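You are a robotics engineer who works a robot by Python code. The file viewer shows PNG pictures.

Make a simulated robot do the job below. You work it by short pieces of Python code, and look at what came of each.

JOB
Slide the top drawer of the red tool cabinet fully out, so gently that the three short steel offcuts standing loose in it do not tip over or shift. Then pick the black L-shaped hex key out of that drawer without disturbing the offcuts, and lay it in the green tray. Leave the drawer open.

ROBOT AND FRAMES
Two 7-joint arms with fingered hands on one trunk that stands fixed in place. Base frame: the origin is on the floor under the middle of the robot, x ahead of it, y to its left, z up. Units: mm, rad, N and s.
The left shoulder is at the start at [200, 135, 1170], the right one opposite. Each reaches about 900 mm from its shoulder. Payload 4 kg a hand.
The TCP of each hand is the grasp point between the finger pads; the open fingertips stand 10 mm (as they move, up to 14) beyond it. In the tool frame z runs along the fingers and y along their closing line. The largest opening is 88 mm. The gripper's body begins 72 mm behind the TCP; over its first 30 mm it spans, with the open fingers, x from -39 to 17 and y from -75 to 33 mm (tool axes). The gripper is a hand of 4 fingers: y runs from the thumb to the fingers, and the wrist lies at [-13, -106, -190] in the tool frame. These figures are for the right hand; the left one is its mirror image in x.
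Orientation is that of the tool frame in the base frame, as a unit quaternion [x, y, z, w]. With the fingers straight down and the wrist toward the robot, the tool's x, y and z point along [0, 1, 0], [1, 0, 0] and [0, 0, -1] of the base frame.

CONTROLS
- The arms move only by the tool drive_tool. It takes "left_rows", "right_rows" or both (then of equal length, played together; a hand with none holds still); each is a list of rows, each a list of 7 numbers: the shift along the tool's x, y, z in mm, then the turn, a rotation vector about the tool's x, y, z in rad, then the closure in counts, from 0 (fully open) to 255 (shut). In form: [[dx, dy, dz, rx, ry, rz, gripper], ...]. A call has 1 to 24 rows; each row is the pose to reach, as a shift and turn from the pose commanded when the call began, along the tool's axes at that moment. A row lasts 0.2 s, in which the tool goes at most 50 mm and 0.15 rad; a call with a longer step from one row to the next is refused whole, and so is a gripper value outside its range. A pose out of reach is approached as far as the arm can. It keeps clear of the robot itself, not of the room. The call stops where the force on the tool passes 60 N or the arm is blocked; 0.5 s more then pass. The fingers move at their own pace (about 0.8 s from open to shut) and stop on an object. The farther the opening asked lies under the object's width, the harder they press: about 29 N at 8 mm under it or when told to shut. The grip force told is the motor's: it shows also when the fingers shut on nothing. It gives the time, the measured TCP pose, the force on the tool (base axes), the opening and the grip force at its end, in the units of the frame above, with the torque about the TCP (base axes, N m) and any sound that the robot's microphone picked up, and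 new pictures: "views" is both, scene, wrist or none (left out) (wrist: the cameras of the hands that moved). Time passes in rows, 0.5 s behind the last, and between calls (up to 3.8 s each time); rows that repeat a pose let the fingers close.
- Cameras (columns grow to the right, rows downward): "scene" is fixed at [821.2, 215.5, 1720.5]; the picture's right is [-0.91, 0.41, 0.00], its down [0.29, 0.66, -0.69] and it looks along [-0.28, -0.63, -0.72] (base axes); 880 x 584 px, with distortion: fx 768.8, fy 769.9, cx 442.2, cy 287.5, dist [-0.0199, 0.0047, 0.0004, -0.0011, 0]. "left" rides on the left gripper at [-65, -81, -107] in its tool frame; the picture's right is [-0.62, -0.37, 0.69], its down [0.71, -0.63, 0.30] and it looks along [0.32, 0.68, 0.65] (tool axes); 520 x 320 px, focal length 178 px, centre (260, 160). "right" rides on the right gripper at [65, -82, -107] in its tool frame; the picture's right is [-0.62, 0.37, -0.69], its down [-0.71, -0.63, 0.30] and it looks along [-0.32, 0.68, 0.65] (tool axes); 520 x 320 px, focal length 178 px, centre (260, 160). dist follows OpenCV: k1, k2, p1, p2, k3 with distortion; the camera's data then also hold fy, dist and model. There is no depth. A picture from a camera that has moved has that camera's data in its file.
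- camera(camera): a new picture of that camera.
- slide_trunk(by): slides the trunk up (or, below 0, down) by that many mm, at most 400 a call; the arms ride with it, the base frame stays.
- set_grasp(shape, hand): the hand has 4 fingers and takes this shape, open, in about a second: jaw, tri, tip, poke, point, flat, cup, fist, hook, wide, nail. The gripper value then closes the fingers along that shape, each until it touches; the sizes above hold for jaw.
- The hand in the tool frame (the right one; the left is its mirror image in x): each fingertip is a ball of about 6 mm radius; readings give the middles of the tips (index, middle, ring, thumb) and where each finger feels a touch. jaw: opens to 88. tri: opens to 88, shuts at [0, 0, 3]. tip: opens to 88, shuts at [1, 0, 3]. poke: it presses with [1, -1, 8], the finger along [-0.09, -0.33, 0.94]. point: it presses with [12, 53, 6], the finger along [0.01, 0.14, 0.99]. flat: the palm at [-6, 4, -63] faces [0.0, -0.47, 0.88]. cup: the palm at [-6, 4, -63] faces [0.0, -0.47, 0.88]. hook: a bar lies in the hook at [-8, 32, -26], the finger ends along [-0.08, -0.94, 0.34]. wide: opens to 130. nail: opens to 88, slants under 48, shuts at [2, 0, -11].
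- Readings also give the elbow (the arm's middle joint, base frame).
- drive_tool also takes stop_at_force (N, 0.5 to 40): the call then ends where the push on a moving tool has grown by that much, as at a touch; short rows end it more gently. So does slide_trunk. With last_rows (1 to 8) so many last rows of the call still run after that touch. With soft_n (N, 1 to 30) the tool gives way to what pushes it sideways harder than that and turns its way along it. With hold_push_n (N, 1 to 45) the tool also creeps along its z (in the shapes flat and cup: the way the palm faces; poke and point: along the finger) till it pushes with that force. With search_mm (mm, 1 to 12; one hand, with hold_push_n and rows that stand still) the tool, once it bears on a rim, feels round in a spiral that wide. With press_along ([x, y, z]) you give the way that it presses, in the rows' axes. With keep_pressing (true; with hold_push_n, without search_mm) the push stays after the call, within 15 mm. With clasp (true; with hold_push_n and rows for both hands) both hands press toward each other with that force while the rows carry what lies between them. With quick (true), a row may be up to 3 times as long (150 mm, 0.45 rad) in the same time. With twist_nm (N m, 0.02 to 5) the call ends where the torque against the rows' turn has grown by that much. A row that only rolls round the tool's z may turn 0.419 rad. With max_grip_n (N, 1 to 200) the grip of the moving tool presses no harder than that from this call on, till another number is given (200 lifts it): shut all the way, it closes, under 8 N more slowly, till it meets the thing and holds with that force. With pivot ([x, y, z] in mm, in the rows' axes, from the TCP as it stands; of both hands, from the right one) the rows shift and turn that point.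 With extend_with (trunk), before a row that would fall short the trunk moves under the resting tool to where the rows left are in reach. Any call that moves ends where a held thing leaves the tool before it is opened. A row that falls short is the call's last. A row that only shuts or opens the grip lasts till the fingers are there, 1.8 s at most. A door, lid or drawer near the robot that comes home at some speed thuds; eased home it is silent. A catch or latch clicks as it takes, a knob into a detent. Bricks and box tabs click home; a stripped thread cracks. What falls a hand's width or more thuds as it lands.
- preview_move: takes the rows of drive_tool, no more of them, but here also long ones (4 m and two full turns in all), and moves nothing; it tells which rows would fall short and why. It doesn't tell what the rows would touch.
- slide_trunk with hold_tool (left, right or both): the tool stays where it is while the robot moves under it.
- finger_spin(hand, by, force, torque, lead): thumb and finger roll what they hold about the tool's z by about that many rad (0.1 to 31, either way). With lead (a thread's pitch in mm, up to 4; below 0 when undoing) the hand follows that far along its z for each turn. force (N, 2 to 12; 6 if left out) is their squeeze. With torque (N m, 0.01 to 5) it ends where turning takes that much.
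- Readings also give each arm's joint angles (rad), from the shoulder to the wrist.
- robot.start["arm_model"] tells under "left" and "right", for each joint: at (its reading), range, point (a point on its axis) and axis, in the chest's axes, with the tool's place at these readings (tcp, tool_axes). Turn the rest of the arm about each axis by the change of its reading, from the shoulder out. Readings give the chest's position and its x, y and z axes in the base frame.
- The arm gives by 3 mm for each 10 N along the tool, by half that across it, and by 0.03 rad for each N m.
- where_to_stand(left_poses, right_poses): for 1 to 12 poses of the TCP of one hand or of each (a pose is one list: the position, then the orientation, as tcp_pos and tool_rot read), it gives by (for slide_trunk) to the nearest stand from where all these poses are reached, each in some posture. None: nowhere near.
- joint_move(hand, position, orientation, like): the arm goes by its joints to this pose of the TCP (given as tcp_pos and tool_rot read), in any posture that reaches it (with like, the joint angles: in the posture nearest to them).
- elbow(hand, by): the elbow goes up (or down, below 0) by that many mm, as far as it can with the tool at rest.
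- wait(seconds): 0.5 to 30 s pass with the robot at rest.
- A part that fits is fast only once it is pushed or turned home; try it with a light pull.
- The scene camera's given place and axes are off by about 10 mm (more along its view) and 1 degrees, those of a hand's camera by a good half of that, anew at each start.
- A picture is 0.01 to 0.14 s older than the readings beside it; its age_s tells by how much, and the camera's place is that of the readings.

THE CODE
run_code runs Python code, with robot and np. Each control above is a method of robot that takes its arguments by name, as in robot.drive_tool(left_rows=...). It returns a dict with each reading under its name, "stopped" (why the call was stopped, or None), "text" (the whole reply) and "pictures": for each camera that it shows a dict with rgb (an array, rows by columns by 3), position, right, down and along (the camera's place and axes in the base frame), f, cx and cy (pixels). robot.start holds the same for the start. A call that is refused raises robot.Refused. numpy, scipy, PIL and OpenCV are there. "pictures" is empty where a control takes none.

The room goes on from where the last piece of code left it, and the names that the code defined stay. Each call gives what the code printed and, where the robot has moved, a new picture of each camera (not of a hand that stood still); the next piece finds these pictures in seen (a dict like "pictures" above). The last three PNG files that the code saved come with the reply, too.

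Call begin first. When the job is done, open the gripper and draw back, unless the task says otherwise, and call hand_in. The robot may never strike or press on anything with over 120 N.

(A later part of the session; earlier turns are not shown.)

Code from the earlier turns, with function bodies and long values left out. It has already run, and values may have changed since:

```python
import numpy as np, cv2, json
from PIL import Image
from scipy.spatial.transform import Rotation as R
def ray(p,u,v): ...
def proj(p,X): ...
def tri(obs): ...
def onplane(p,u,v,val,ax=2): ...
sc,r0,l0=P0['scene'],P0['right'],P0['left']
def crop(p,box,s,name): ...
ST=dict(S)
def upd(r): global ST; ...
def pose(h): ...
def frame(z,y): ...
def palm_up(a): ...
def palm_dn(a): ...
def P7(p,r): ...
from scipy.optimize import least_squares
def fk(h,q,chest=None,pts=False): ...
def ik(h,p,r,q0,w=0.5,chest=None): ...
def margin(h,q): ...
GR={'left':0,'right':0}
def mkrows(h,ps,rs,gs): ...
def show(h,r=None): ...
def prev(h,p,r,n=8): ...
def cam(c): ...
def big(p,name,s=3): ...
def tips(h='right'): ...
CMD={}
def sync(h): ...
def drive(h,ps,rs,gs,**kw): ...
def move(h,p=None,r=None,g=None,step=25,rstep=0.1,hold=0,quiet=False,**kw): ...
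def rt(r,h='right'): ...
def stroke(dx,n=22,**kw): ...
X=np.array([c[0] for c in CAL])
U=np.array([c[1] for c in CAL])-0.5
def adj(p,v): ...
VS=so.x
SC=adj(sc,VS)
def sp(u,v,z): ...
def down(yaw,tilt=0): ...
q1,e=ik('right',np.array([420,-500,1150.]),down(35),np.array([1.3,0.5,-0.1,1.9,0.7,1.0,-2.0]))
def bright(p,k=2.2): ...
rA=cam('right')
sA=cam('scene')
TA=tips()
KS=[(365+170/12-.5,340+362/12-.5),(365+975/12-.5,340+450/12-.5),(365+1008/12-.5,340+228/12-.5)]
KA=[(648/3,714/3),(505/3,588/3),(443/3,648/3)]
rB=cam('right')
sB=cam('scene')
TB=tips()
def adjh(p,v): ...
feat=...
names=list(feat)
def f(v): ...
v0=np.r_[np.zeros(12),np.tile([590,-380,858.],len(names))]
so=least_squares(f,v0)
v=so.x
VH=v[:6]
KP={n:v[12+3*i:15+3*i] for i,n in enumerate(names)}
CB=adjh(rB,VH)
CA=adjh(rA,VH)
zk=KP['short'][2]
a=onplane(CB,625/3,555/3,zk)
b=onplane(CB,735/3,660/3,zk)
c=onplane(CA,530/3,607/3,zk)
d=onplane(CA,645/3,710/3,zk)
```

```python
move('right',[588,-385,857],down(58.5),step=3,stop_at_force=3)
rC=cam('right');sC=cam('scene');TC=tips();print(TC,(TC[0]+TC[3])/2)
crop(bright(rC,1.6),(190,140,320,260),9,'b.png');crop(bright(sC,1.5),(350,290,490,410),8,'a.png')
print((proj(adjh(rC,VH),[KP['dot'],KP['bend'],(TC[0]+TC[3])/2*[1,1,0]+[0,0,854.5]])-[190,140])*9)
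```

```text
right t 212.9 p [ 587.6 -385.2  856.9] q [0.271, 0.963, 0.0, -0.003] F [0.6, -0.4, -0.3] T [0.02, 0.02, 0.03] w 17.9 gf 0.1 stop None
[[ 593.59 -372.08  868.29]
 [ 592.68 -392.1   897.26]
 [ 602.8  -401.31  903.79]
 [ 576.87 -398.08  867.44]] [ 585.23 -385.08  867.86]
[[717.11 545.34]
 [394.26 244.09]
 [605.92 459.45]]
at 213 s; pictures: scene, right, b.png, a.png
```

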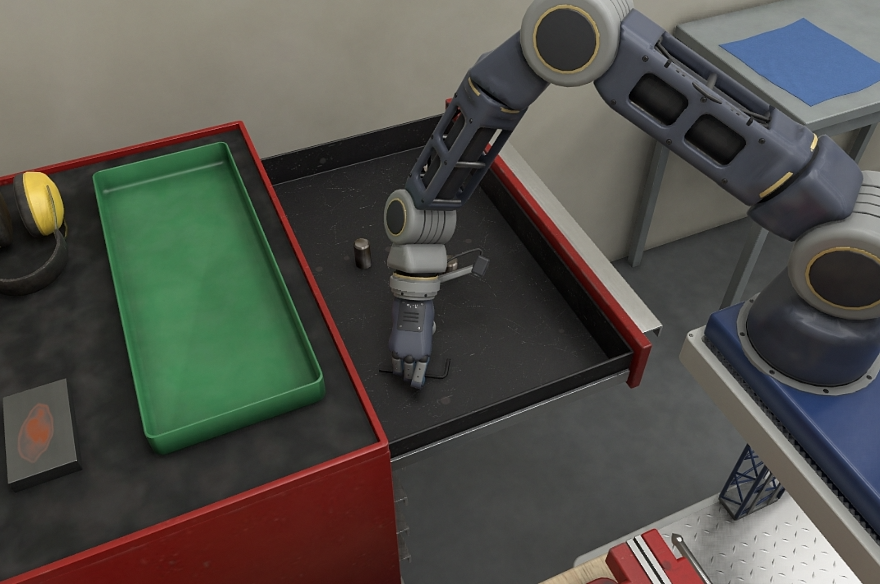

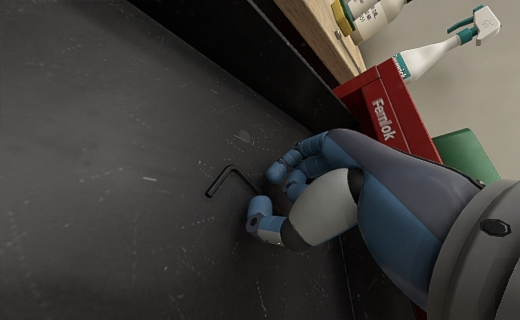

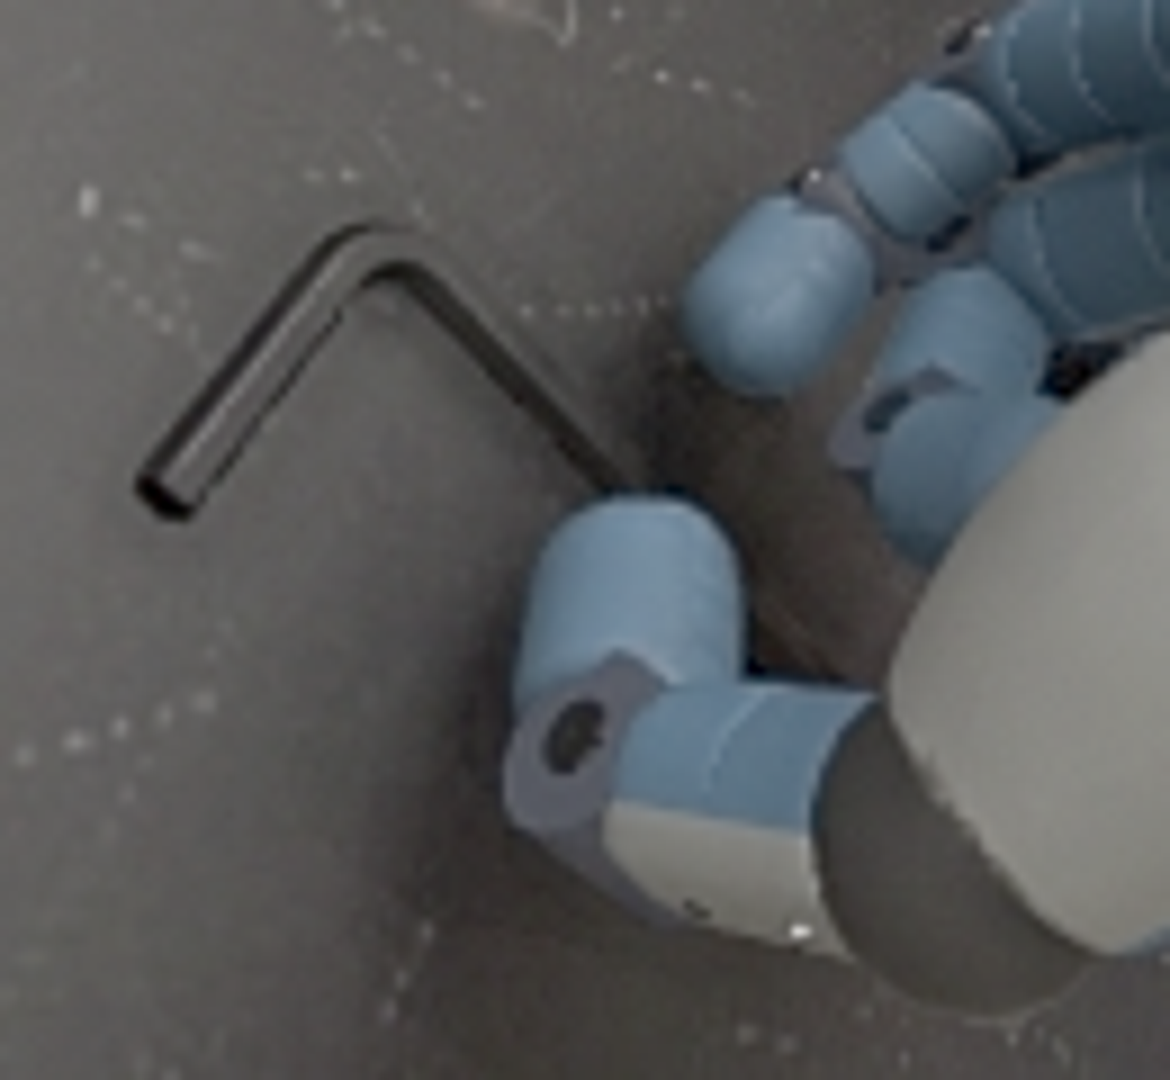

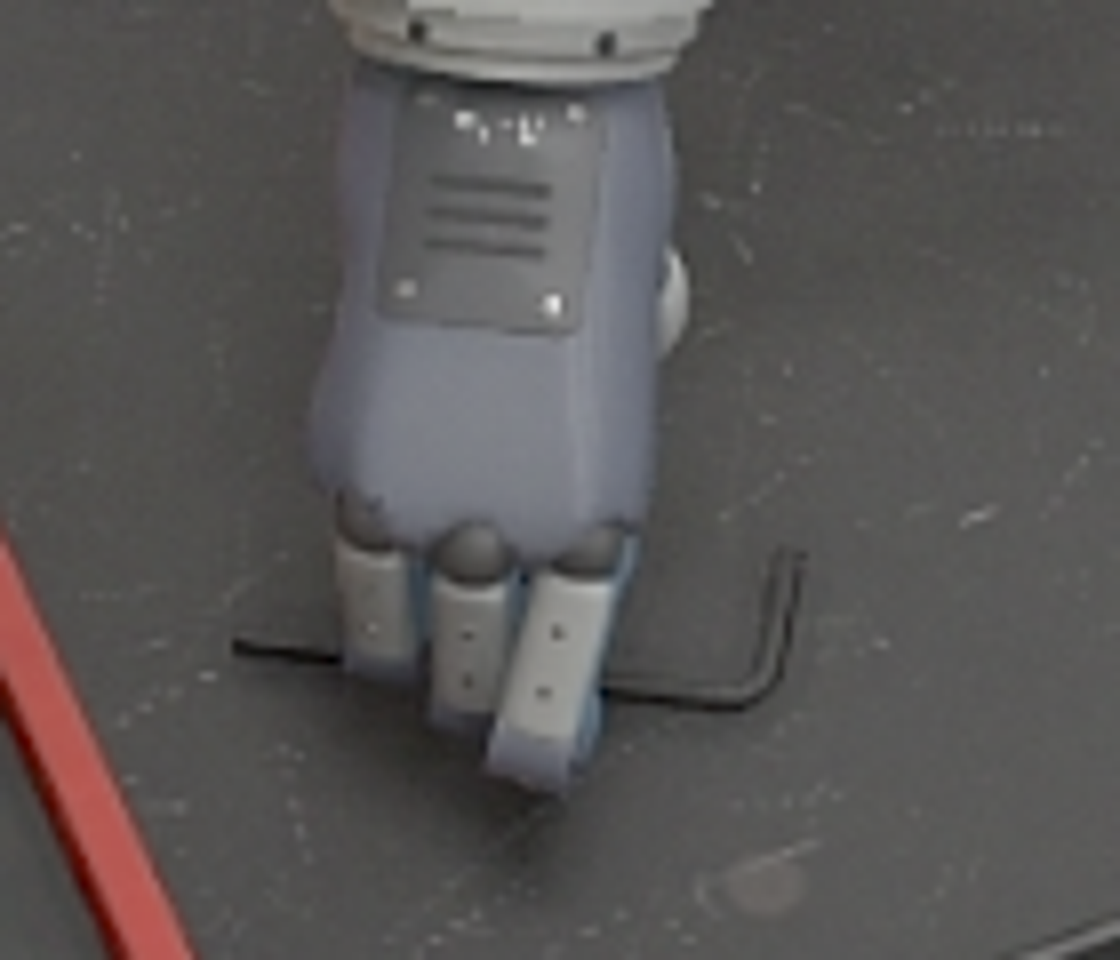

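```python
r=move('right',[589,-385.3,842],step=0.8,stop_at_force=2.5)
rt(r);print(tips())
crop(bright(cam('right'),1.6),(190,140,320,260),9,'b.png')
```

```text
right t 216.4 p [ 589.2 -385.1  847.9] q [0.271, 0.963, 0.0, -0.003] F [0.7, 0.4, 0.7] T [-0.02, -0.02, 0.0] w 18.6 gf 0.2 stop stopped in row 15 (right hand): the force on the tool changed by as much as was asked; the commanded pose now lies on the row's line, as far along as the tool got
time_s: 216.4
right_tcp_pos: [589.2, -385.1, 847.9]
right_tool_rot: [0.271, 0.963, 0.0, -0.003]
right_force: [0.7, 0.4, 0.7]
right_wrist_torque: [-0.02, -0.02, 0.0]
right_gripper_width: 18.6
right_grasp_force: 0.2
right_shape: nail
right_fingertips: [[1.8, 14.3, -11.4], [-7.7, -3.3, -40.4], [-21.1, -5.9, -47.0], [1.9, -14.7, -11.6]]
right_touch: [[5.1, 11.9, -4.4], -, -, -]
right_joint angles: [0.951, 1.065, 0.222, 1.696, 0.684, 0.707, -2.438]
right_elbow: [398.2, -402.8, 1312.5]
right joints allow a turn about the tool's z of: [0.698, -2.269]
stopped in row 15 (right hand): the force on the tool changed by as much as was asked; the commanded pose now lies on the row's line, as far along as the tool got
[[ 595.19 -371.98  859.29]
 [ 594.28 -392.    888.26]
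 [ 604.4  -401.21  894.79]
 [ 579.98 -396.67  859.53]]
at 216 s; pictures: scene, right, b.png
```

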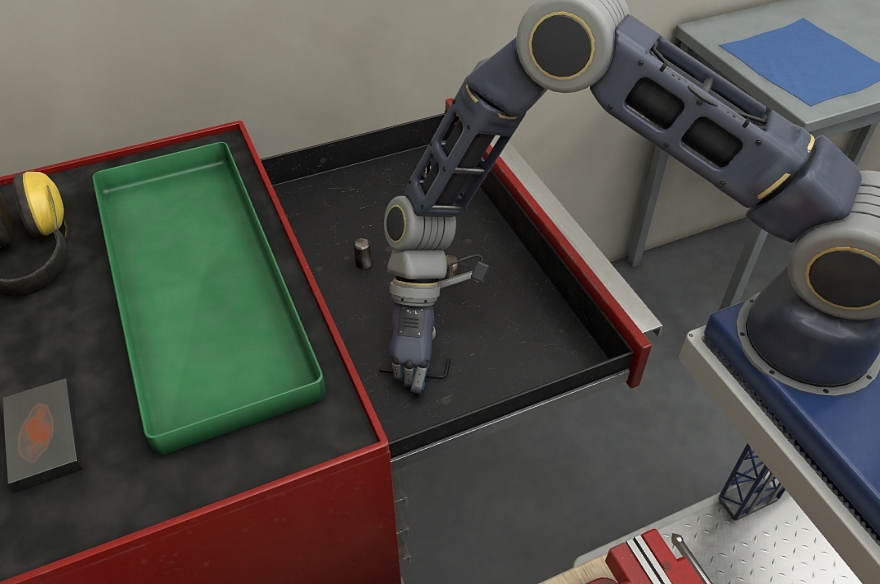

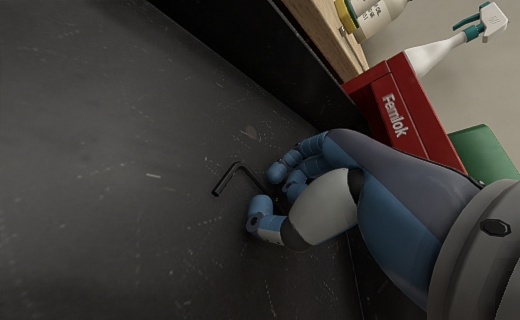

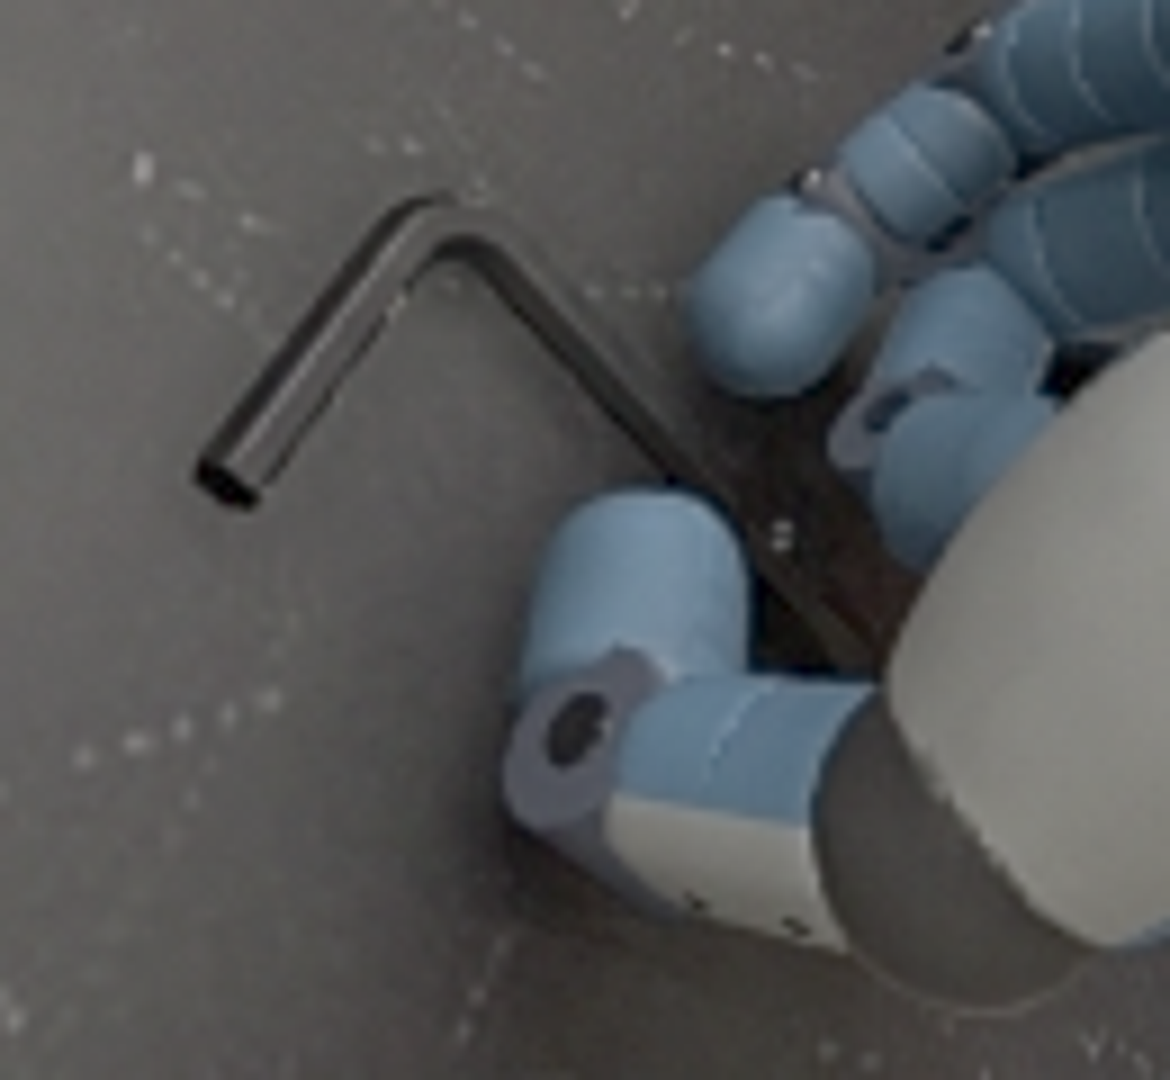

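```python
p,q=CMD['right']
r=drive('right',[p]*4,[q]*4,[205]*4,hold_push_n=3);show('right');print(r.get('right_touch'))
p,q=CMD['right']
r=drive('right',[p]*8,[q]*8,[255]*8,hold_push_n=3,max_grip_n=5);rt(r)
crop(bright(cam('right'),1.6),(190,140,320,260),9,'b.png')
```

```text
right t 217.3 p [ 589.4 -384.8  848. ] q [0.271, 0.963, 0.001, -0.002] F [0.6, 1.1, 2.5] T [0.0, 0.0, 0.0] w 17.7 gf 0.1 stop None
[[4.1, 11.1, -4.3], None, None, None]
time_s: 219.8
right_tcp_pos: [589.1, -385.0, 847.6]
right_tool_rot: [0.271, 0.963, 0.001, -0.002]
right_force: [-1.5, 0.7, 3.5]
right_mean force: [-0.37, 0.21, 2.93]
right_wrist_torque: [0.02, 0.0, -0.03]
right_gripper_width: 1.6
right_grasp_force: 5.0
right_shape: nail
right_fingertips: [[3.3, 3.8, -10.8], [-7.6, -3.0, -46.2], [-20.8, -5.8, -53.3], [2.5, -9.1, -12.0]]
right_touch: [[2.9, 3.1, -7.4], -, -, [1.0, -5.0, -7.4]]
right_joint angles: [0.951, 1.066, 0.222, 1.695, 0.682, 0.709, -2.438]
right_elbow: [398.2, -402.8, 1312.5]
right joints allow a turn about the tool's z of: [0.698, -2.269]
at 220 s; pictures: scene, right, b.png
```

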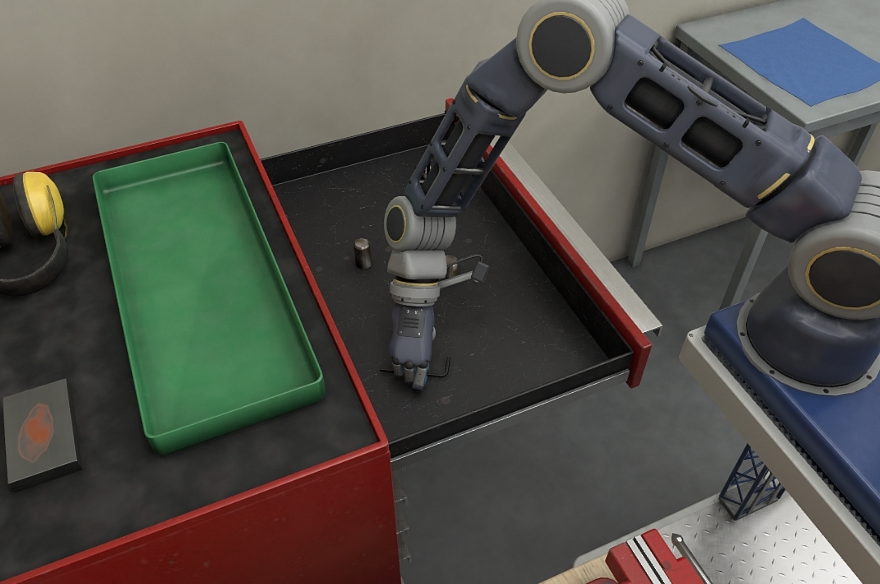

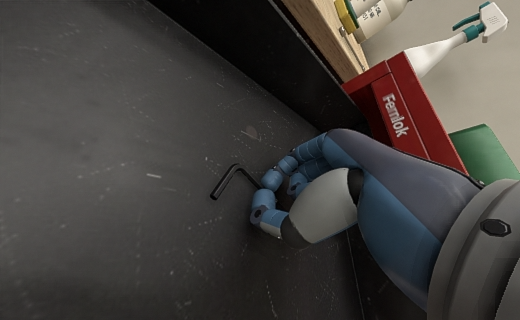

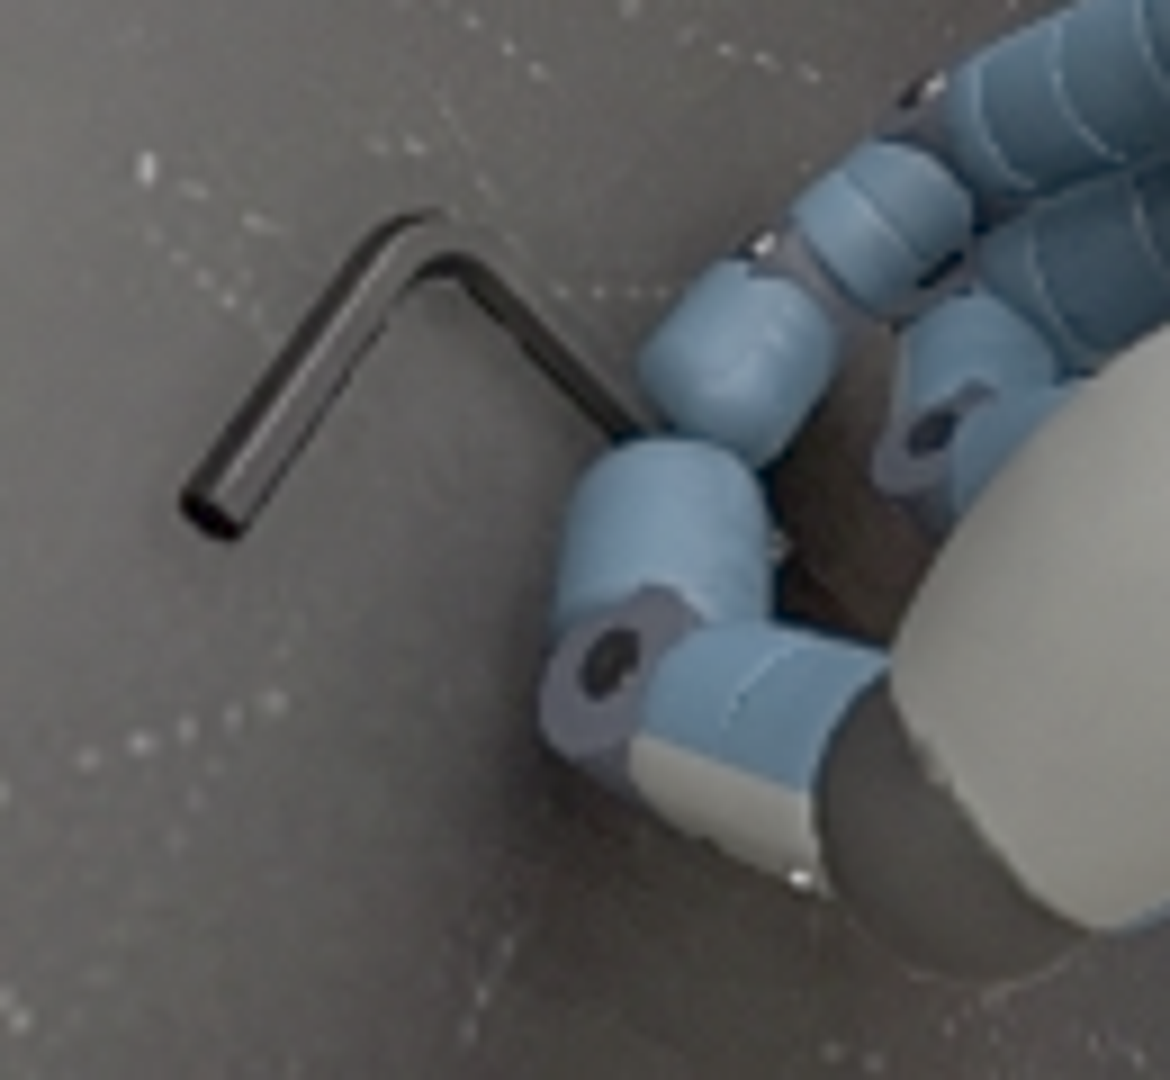

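```python
p,q=CMD['right']
r=move('right',p+[0,0,16],step=4,hold=3);rt(r)
crop(bright(cam('right'),1.6),(190,140,320,260),9,'b.png');crop(bright(cam('scene'),1.5),(350,290,490,410),8,'a.png')
```

```text
right t 221.2 p [ 587.7 -385.1  861.7] q [0.271, 0.963, 0.0, -0.003] F [0.1, 0.2, -0.6] T [-0.01, 0.0, 0.0] w 0.1 gf 5.4 stop None
time_s: 221.2
right_tcp_pos: [587.7, -385.1, 861.7]
right_tool_rot: [0.271, 0.963, 0.0, -0.003]
right_force: [0.1, 0.2, -0.6]
right_mean force: [0.03, -0.43, -0.48]
right_wrist_torque: [-0.01, 0.0, 0.0]
right_gripper_width: 0.1
right_grasp_force: 5.4
right_shape: nail
right_fingertips: [[4.4, 4.4, -9.9], [-7.5, -2.0, -47.6], [-20.9, -3.9, -53.9], [1.6, -8.9, -11.3]]
right_touch: [[1.9, -0.5, -7.5], -, -, [1.8, -4.4, -7.2]]
right_joint angles: [0.955, 1.028, 0.223, 1.716, 0.677, 0.721, -2.424]
right_elbow: [394.6, -398.0, 1323.9]
right joints allow a turn about the tool's z of: [0.698, -2.443]
at 221 s; pictures: scene, right, b.png, a.png
```

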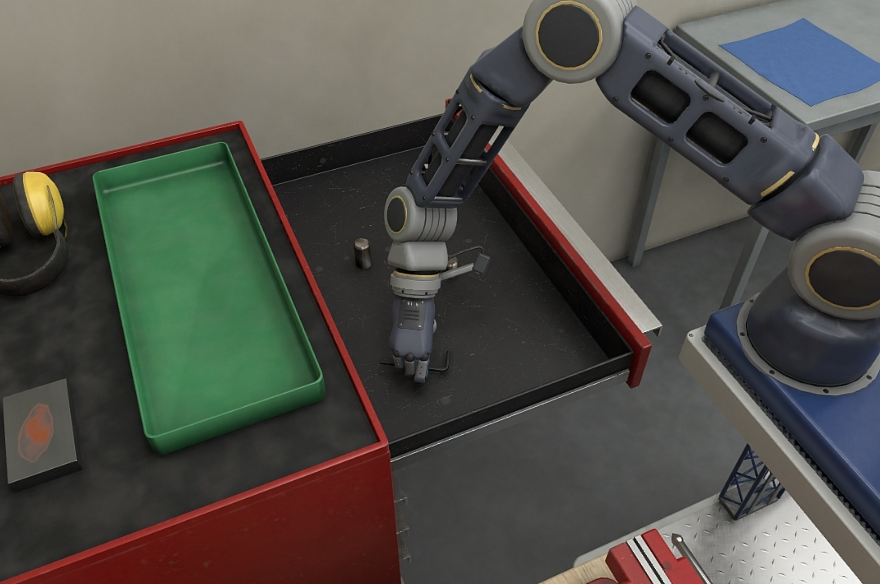

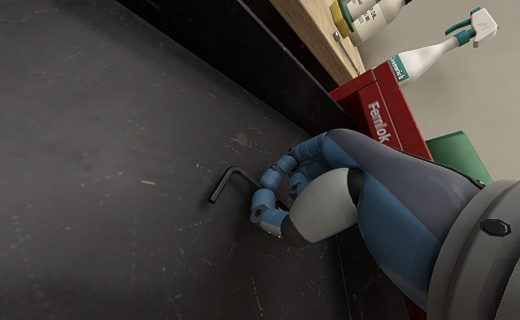

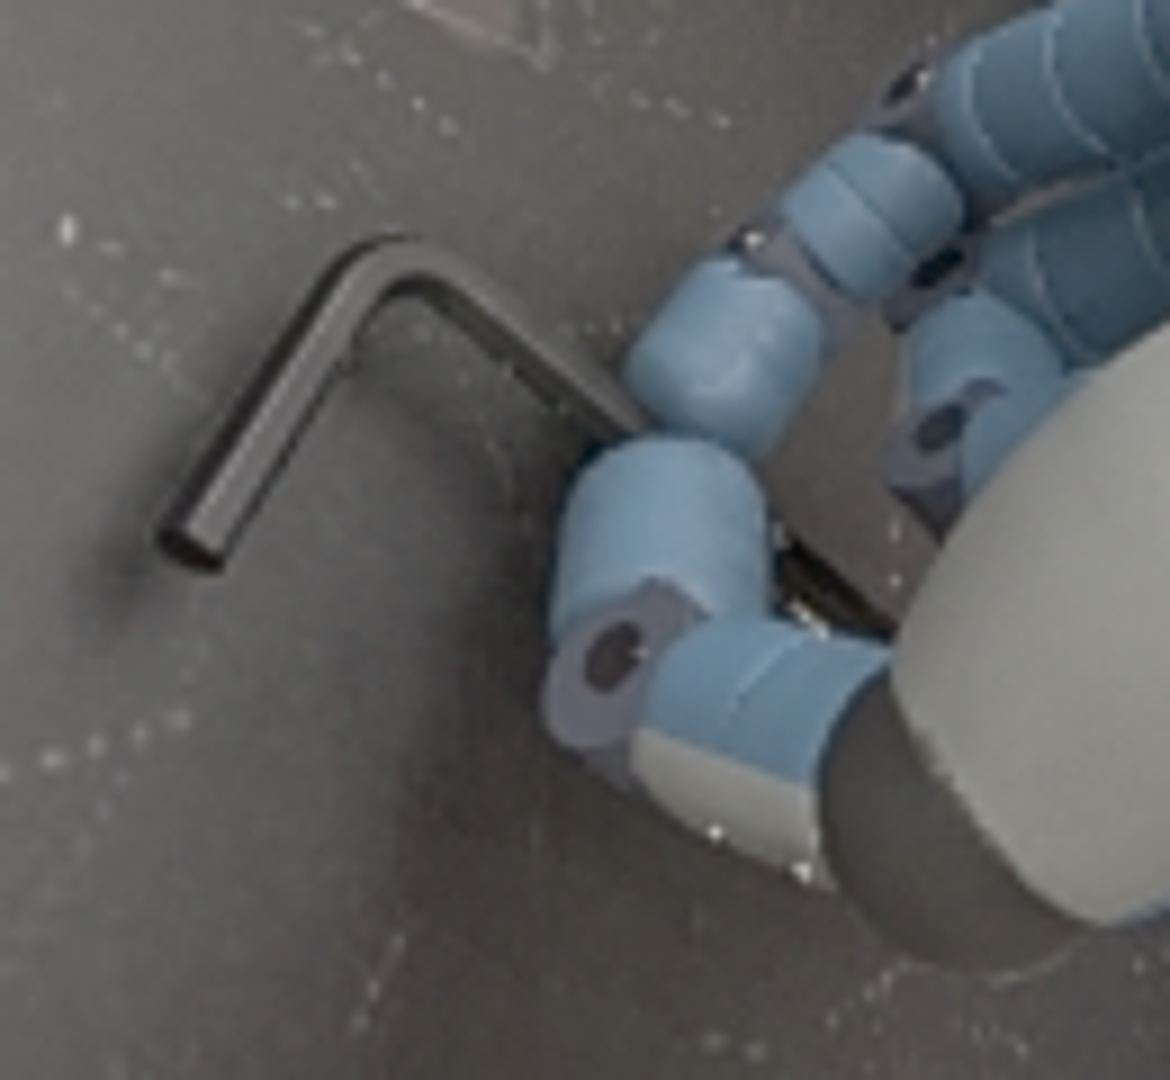

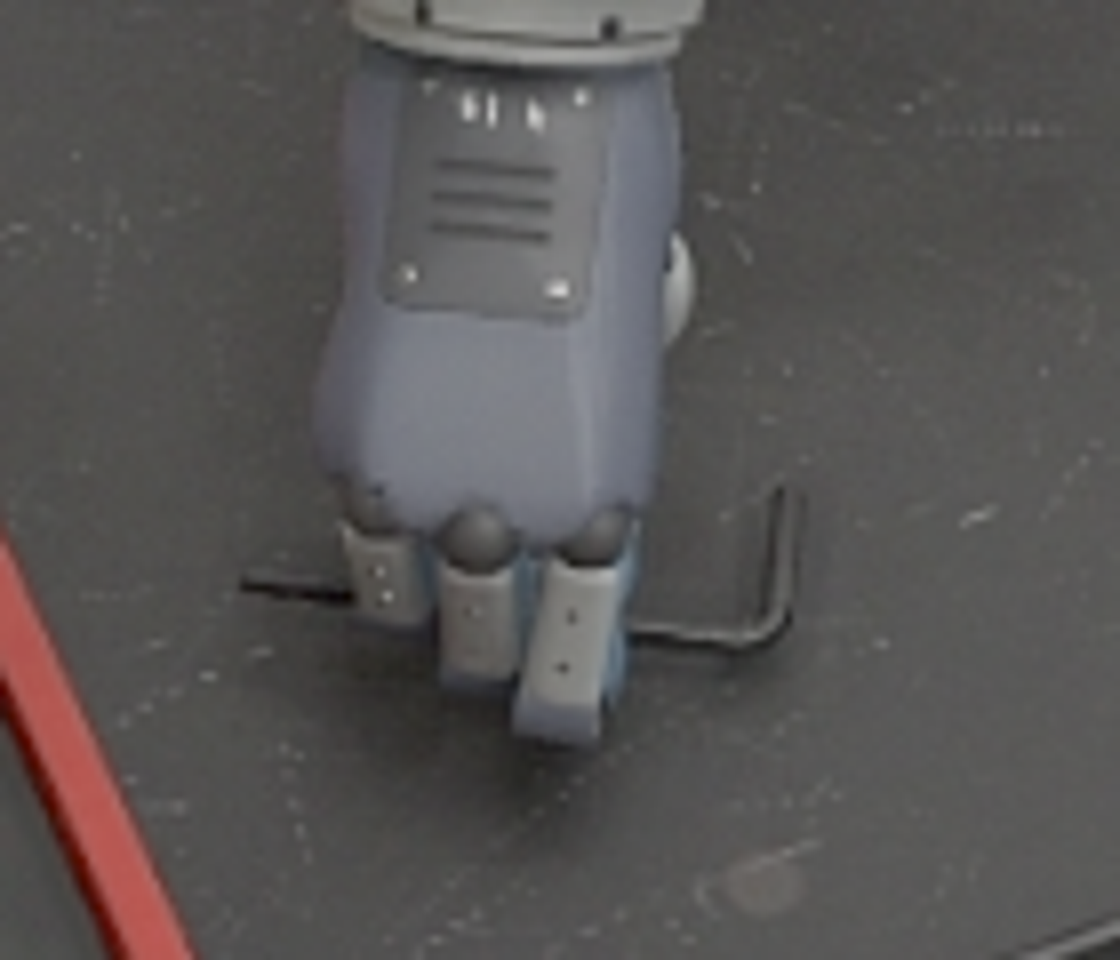

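```python
k1=cam('right')
upd(robot.wait(seconds=3))
r=move('right',CMD['right'][0]+[0,0,12],step=4,hold=2);print(ST['right_fingertips'],r.get('right_touch'))
k2=cam('right')
a=np.hstack([bright(k,1.6)['rgb'][150:240,195:305] for k in (k1,k2)]);Image.fromarray(a).resize((a.shape[1]*7,a.shape[0]*7),Image.BICUBIC).save('b.png')
```

```text
right t 225.3 p [ 587.6 -385.5  875.6] q [0.271, 0.963, 0.0, -0.002] F [0.1, -0.4, -0.6] T [0.01, 0.0, -0.02] w 0.1 gf 5.1 stop None
[[4.4, 4.4, -9.9], [-7.5, -2.0, -47.6], [-20.9, -3.9, -53.9], [1.6, -8.9, -11.3]] [[2.2, 0.0, -6.9], None, None, [2.6, -3.4, -7.1]]
at 225 s; pictures: scene, right, b.png
```

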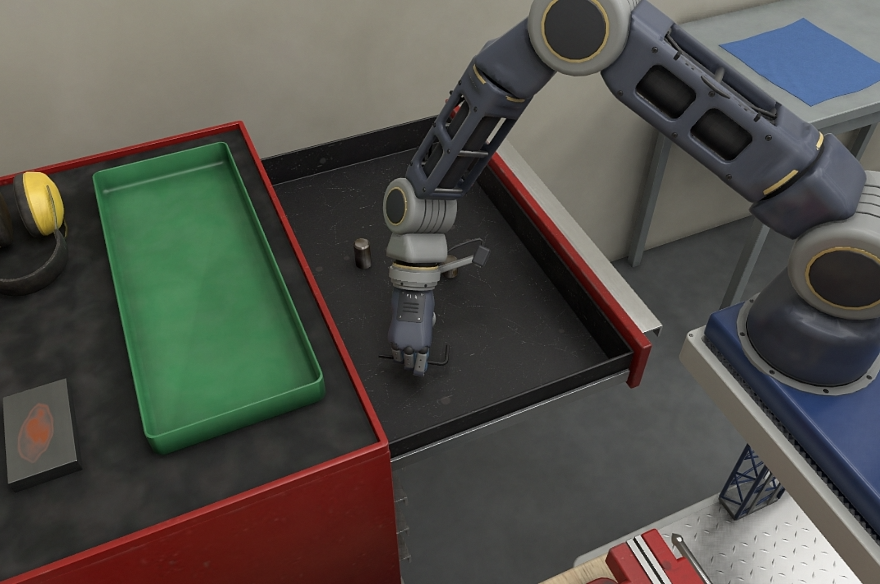

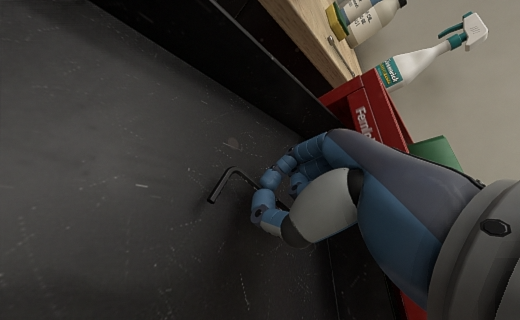

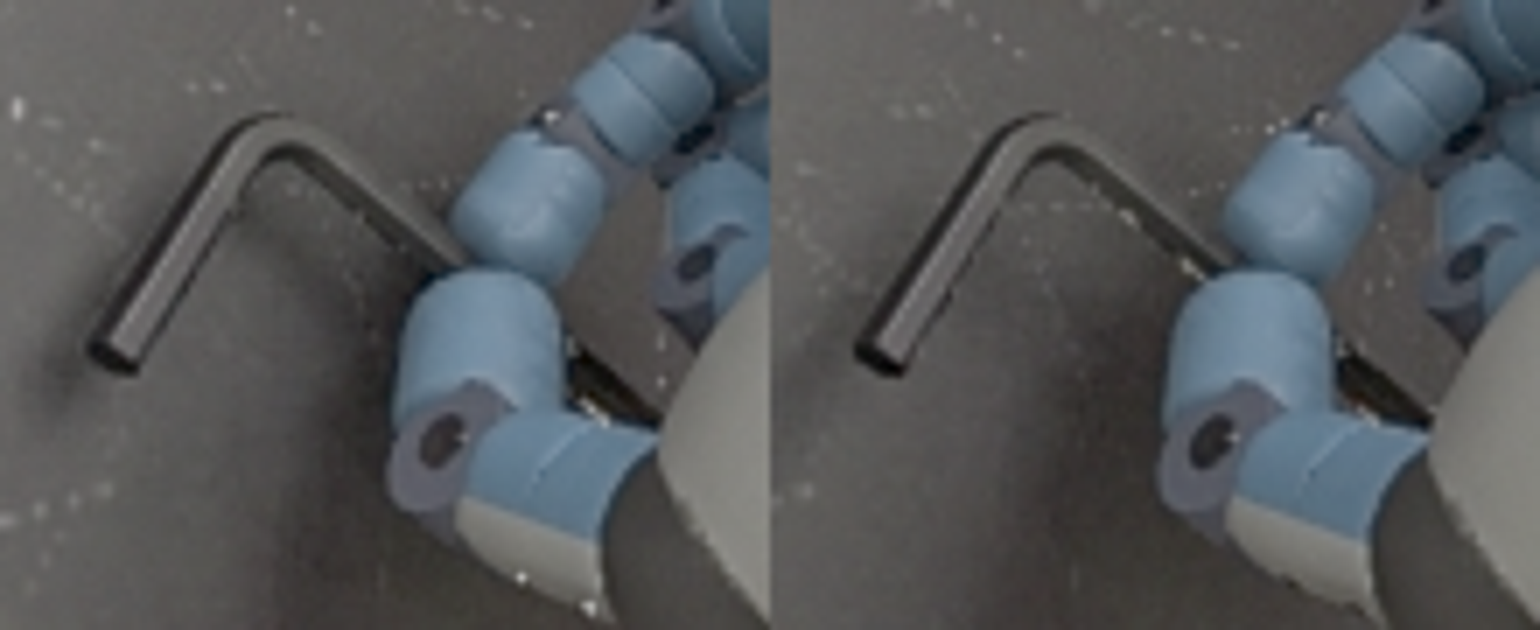

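```python
r=move('right',[589,-385,1050],step=8);print(r.get('right_touch'))
prev('right',[825,-450,1050],down(5))
print(ST['right_joint angles'])
```

```text
right t 230.0 p [ 588.8 -384.3 1048.4] q [0.271, 0.963, 0.0, -0.003] F [-0.9, 0.5, -0.1] T [-0.01, 0.0, -0.02] w 0.1 gf 4.8 stop None
[[1.8, -0.2, -7.4], None, None, [2.1, -4.3, -6.7]]
every row is in reach
right fingertips at the last pose, as now bent (base frame): [[828.0, -446.0, 1062.0], [822.0, -457.0, 1100.0], [822.0, -471.0, 1106.0], [815.0, -449.0, 1062.0]]
[0.948, 0.628, 0.216, 1.754, 0.6, 1.014, -2.169]
at 230 s; pictures: scene, right
```

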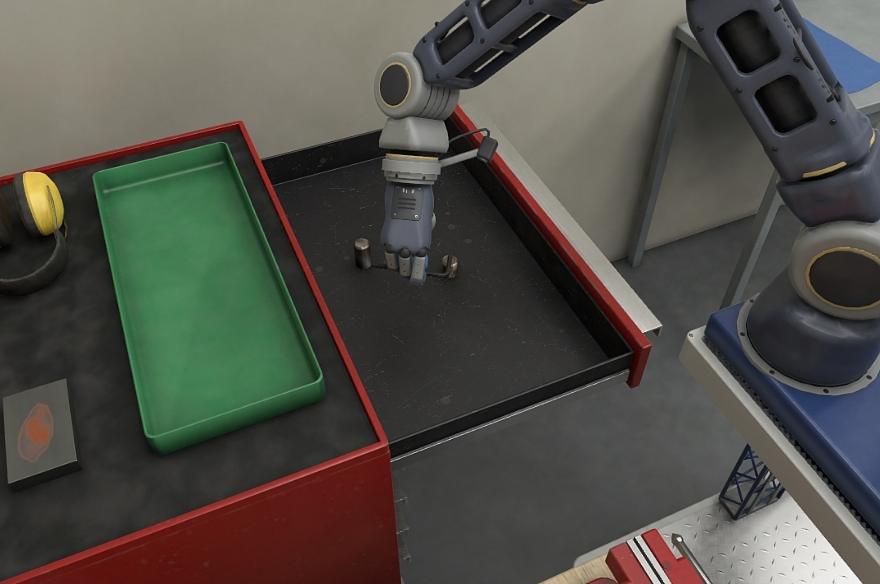

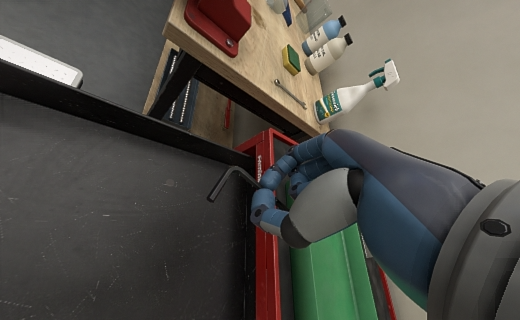

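```python
r=move('right',[830,-450,1050],down(5),step=10.5,rstep=0.05);print(r.get('right_touch'),ST['right_joint angles'])
prev('right',[830,-450,955],down(5))
rT=cam('right');big(rT,'b.png')
```

```text
right t 235.2 p [ 828.9 -450.7 1049.5] q [0.676, 0.737, 0.002, 0.003] F [0.1, 0.6, -0.1] T [-0.05, 0.02, 0.0] w 0.1 gf 4.3 stop None
[[2.5, -0.4, -6.8], None, None, [1.8, -3.8, -6.7]] [0.534, 0.962, -0.082, 1.068, 0.73, 0.695, -1.122]
every row is in reach
right fingertips at the last pose, as now bent (base frame): [[833.0, -445.0, 965.0], [828.0, -456.0, 1003.0], [828.0, -470.0, 1009.0], [820.0, -448.0, 966.0]]
at 235 s; pictures: scene, right, b.png
```

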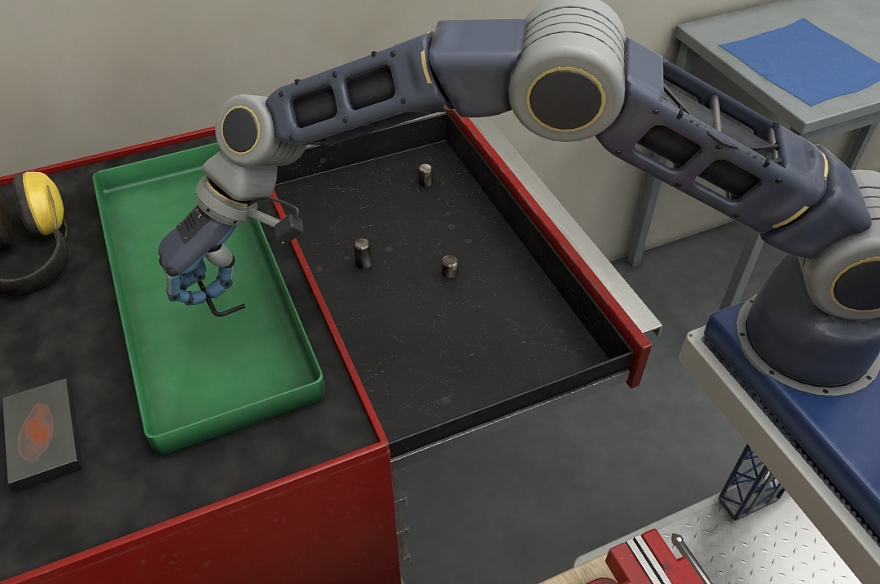

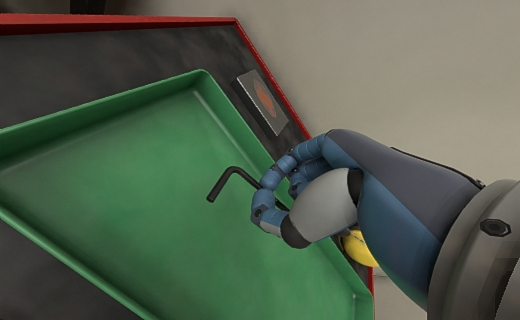

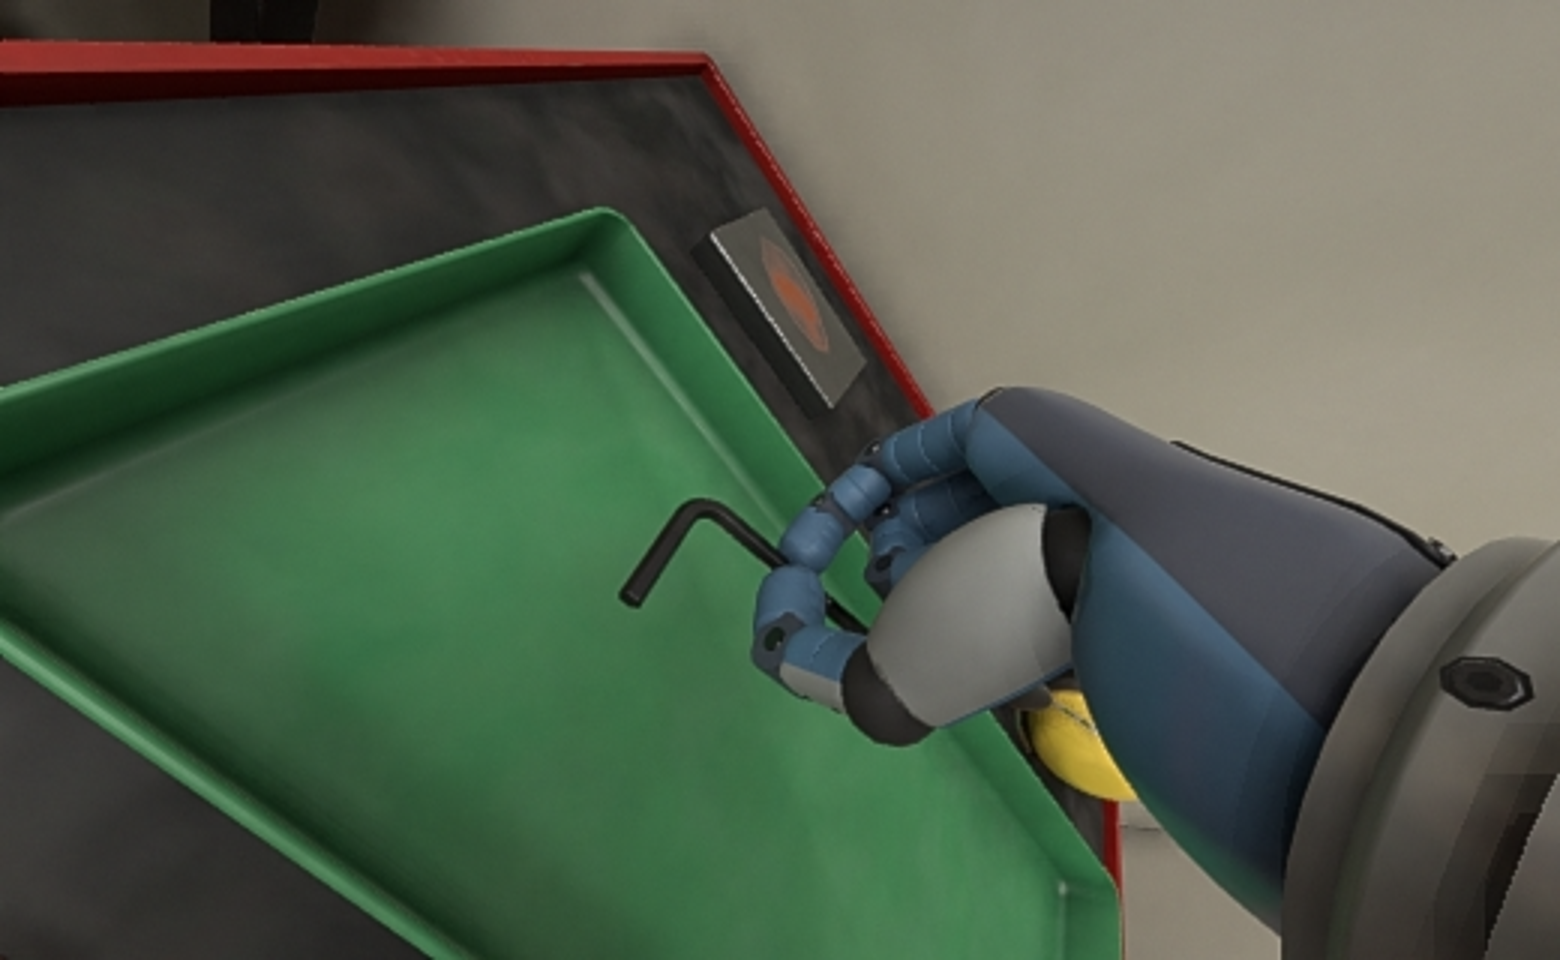

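```python
CT=adjh(rT,VH)
print('rim',tri([(SC,297/2-.5,872/2-.5),(CT,610/3,210/3)]),'floor far',tri([(SC,210/2-.5,385/2-.5),(CT,1062/3,885/3)]))
r=move('right',[830,-450,990],step=5,stop_at_force=2.5)
if not r['stopped']:
    r=move('right',[830,-450,945],step=1,stop_at_force=2)
rt(r);print(tips())
big(cam('right'),'b.png');crop(cam('scene'),(140,250,300,380),7,'a.png')
```

```text
rim (array([ 923.6, -326.5,  997.9]), [2.1, 2.1]) floor far (array([ 919.1, -808.9,  965.3]), [1.2, 1.2])
right t 238.1 p [ 829.3 -450.5  990. ] q [0.676, 0.737, 0.002, 0.004] F [-1.3, 0.7, 0.2] T [0.0, -0.03, -0.03] w 0.1 gf 5.6 stop None
right t 245.2 p [ 829.2 -449.3  960.6] q [0.676, 0.737, 0.002, 0.003] F [-0.2, -0.5, -0.1] T [0.02, -0.03, 0.0] w 0.1 gf 5.0 stop stopped in row 7 (right hand): the force on the tool changed by as much as was asked; the commanded pose now lies on the row's line, as far along as the tool got
time_s: 245.2
right_tcp_pos: [829.2, -449.3, 960.6]
right_tool_rot: [0.676, 0.737, 0.002, 0.003]
right_force: [-0.2, -0.5, -0.1]
right_wrist_torque: [0.02, -0.03, 0.0]
right_gripper_width: 0.1
right_grasp_force: 5.0
right_shape: nail
right_fingertips: [[4.4, 4.4, -9.9], [-7.5, -2.0, -47.6], [-20.9, -3.9, -53.9], [1.6, -8.9, -11.3]]
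right_touch: [[1.7, -0.3, -6.9], -, -, [0.8, -4.3, -7.3]]
right_joint angles: [0.576, 1.094, 0.01, 1.086, 0.77, 0.55, -1.246]
right_elbow: [484.5, -317.4, 1301.9]
right joints allow a turn about the tool's z of: [1.92, -0.524]
stopped in row 7 (right hand): the force on the tool changed by as much as was asked; the commanded pose now lies on the row's line, as far along as the tool got
[[ 833.13 -444.53  970.52]
 [ 827.51 -456.89 1008.2 ]
 [ 826.73 -470.4  1014.51]
 [ 820.11 -448.46  971.83]]
at 245 s; pictures: scene, right, b.png, a.png
```

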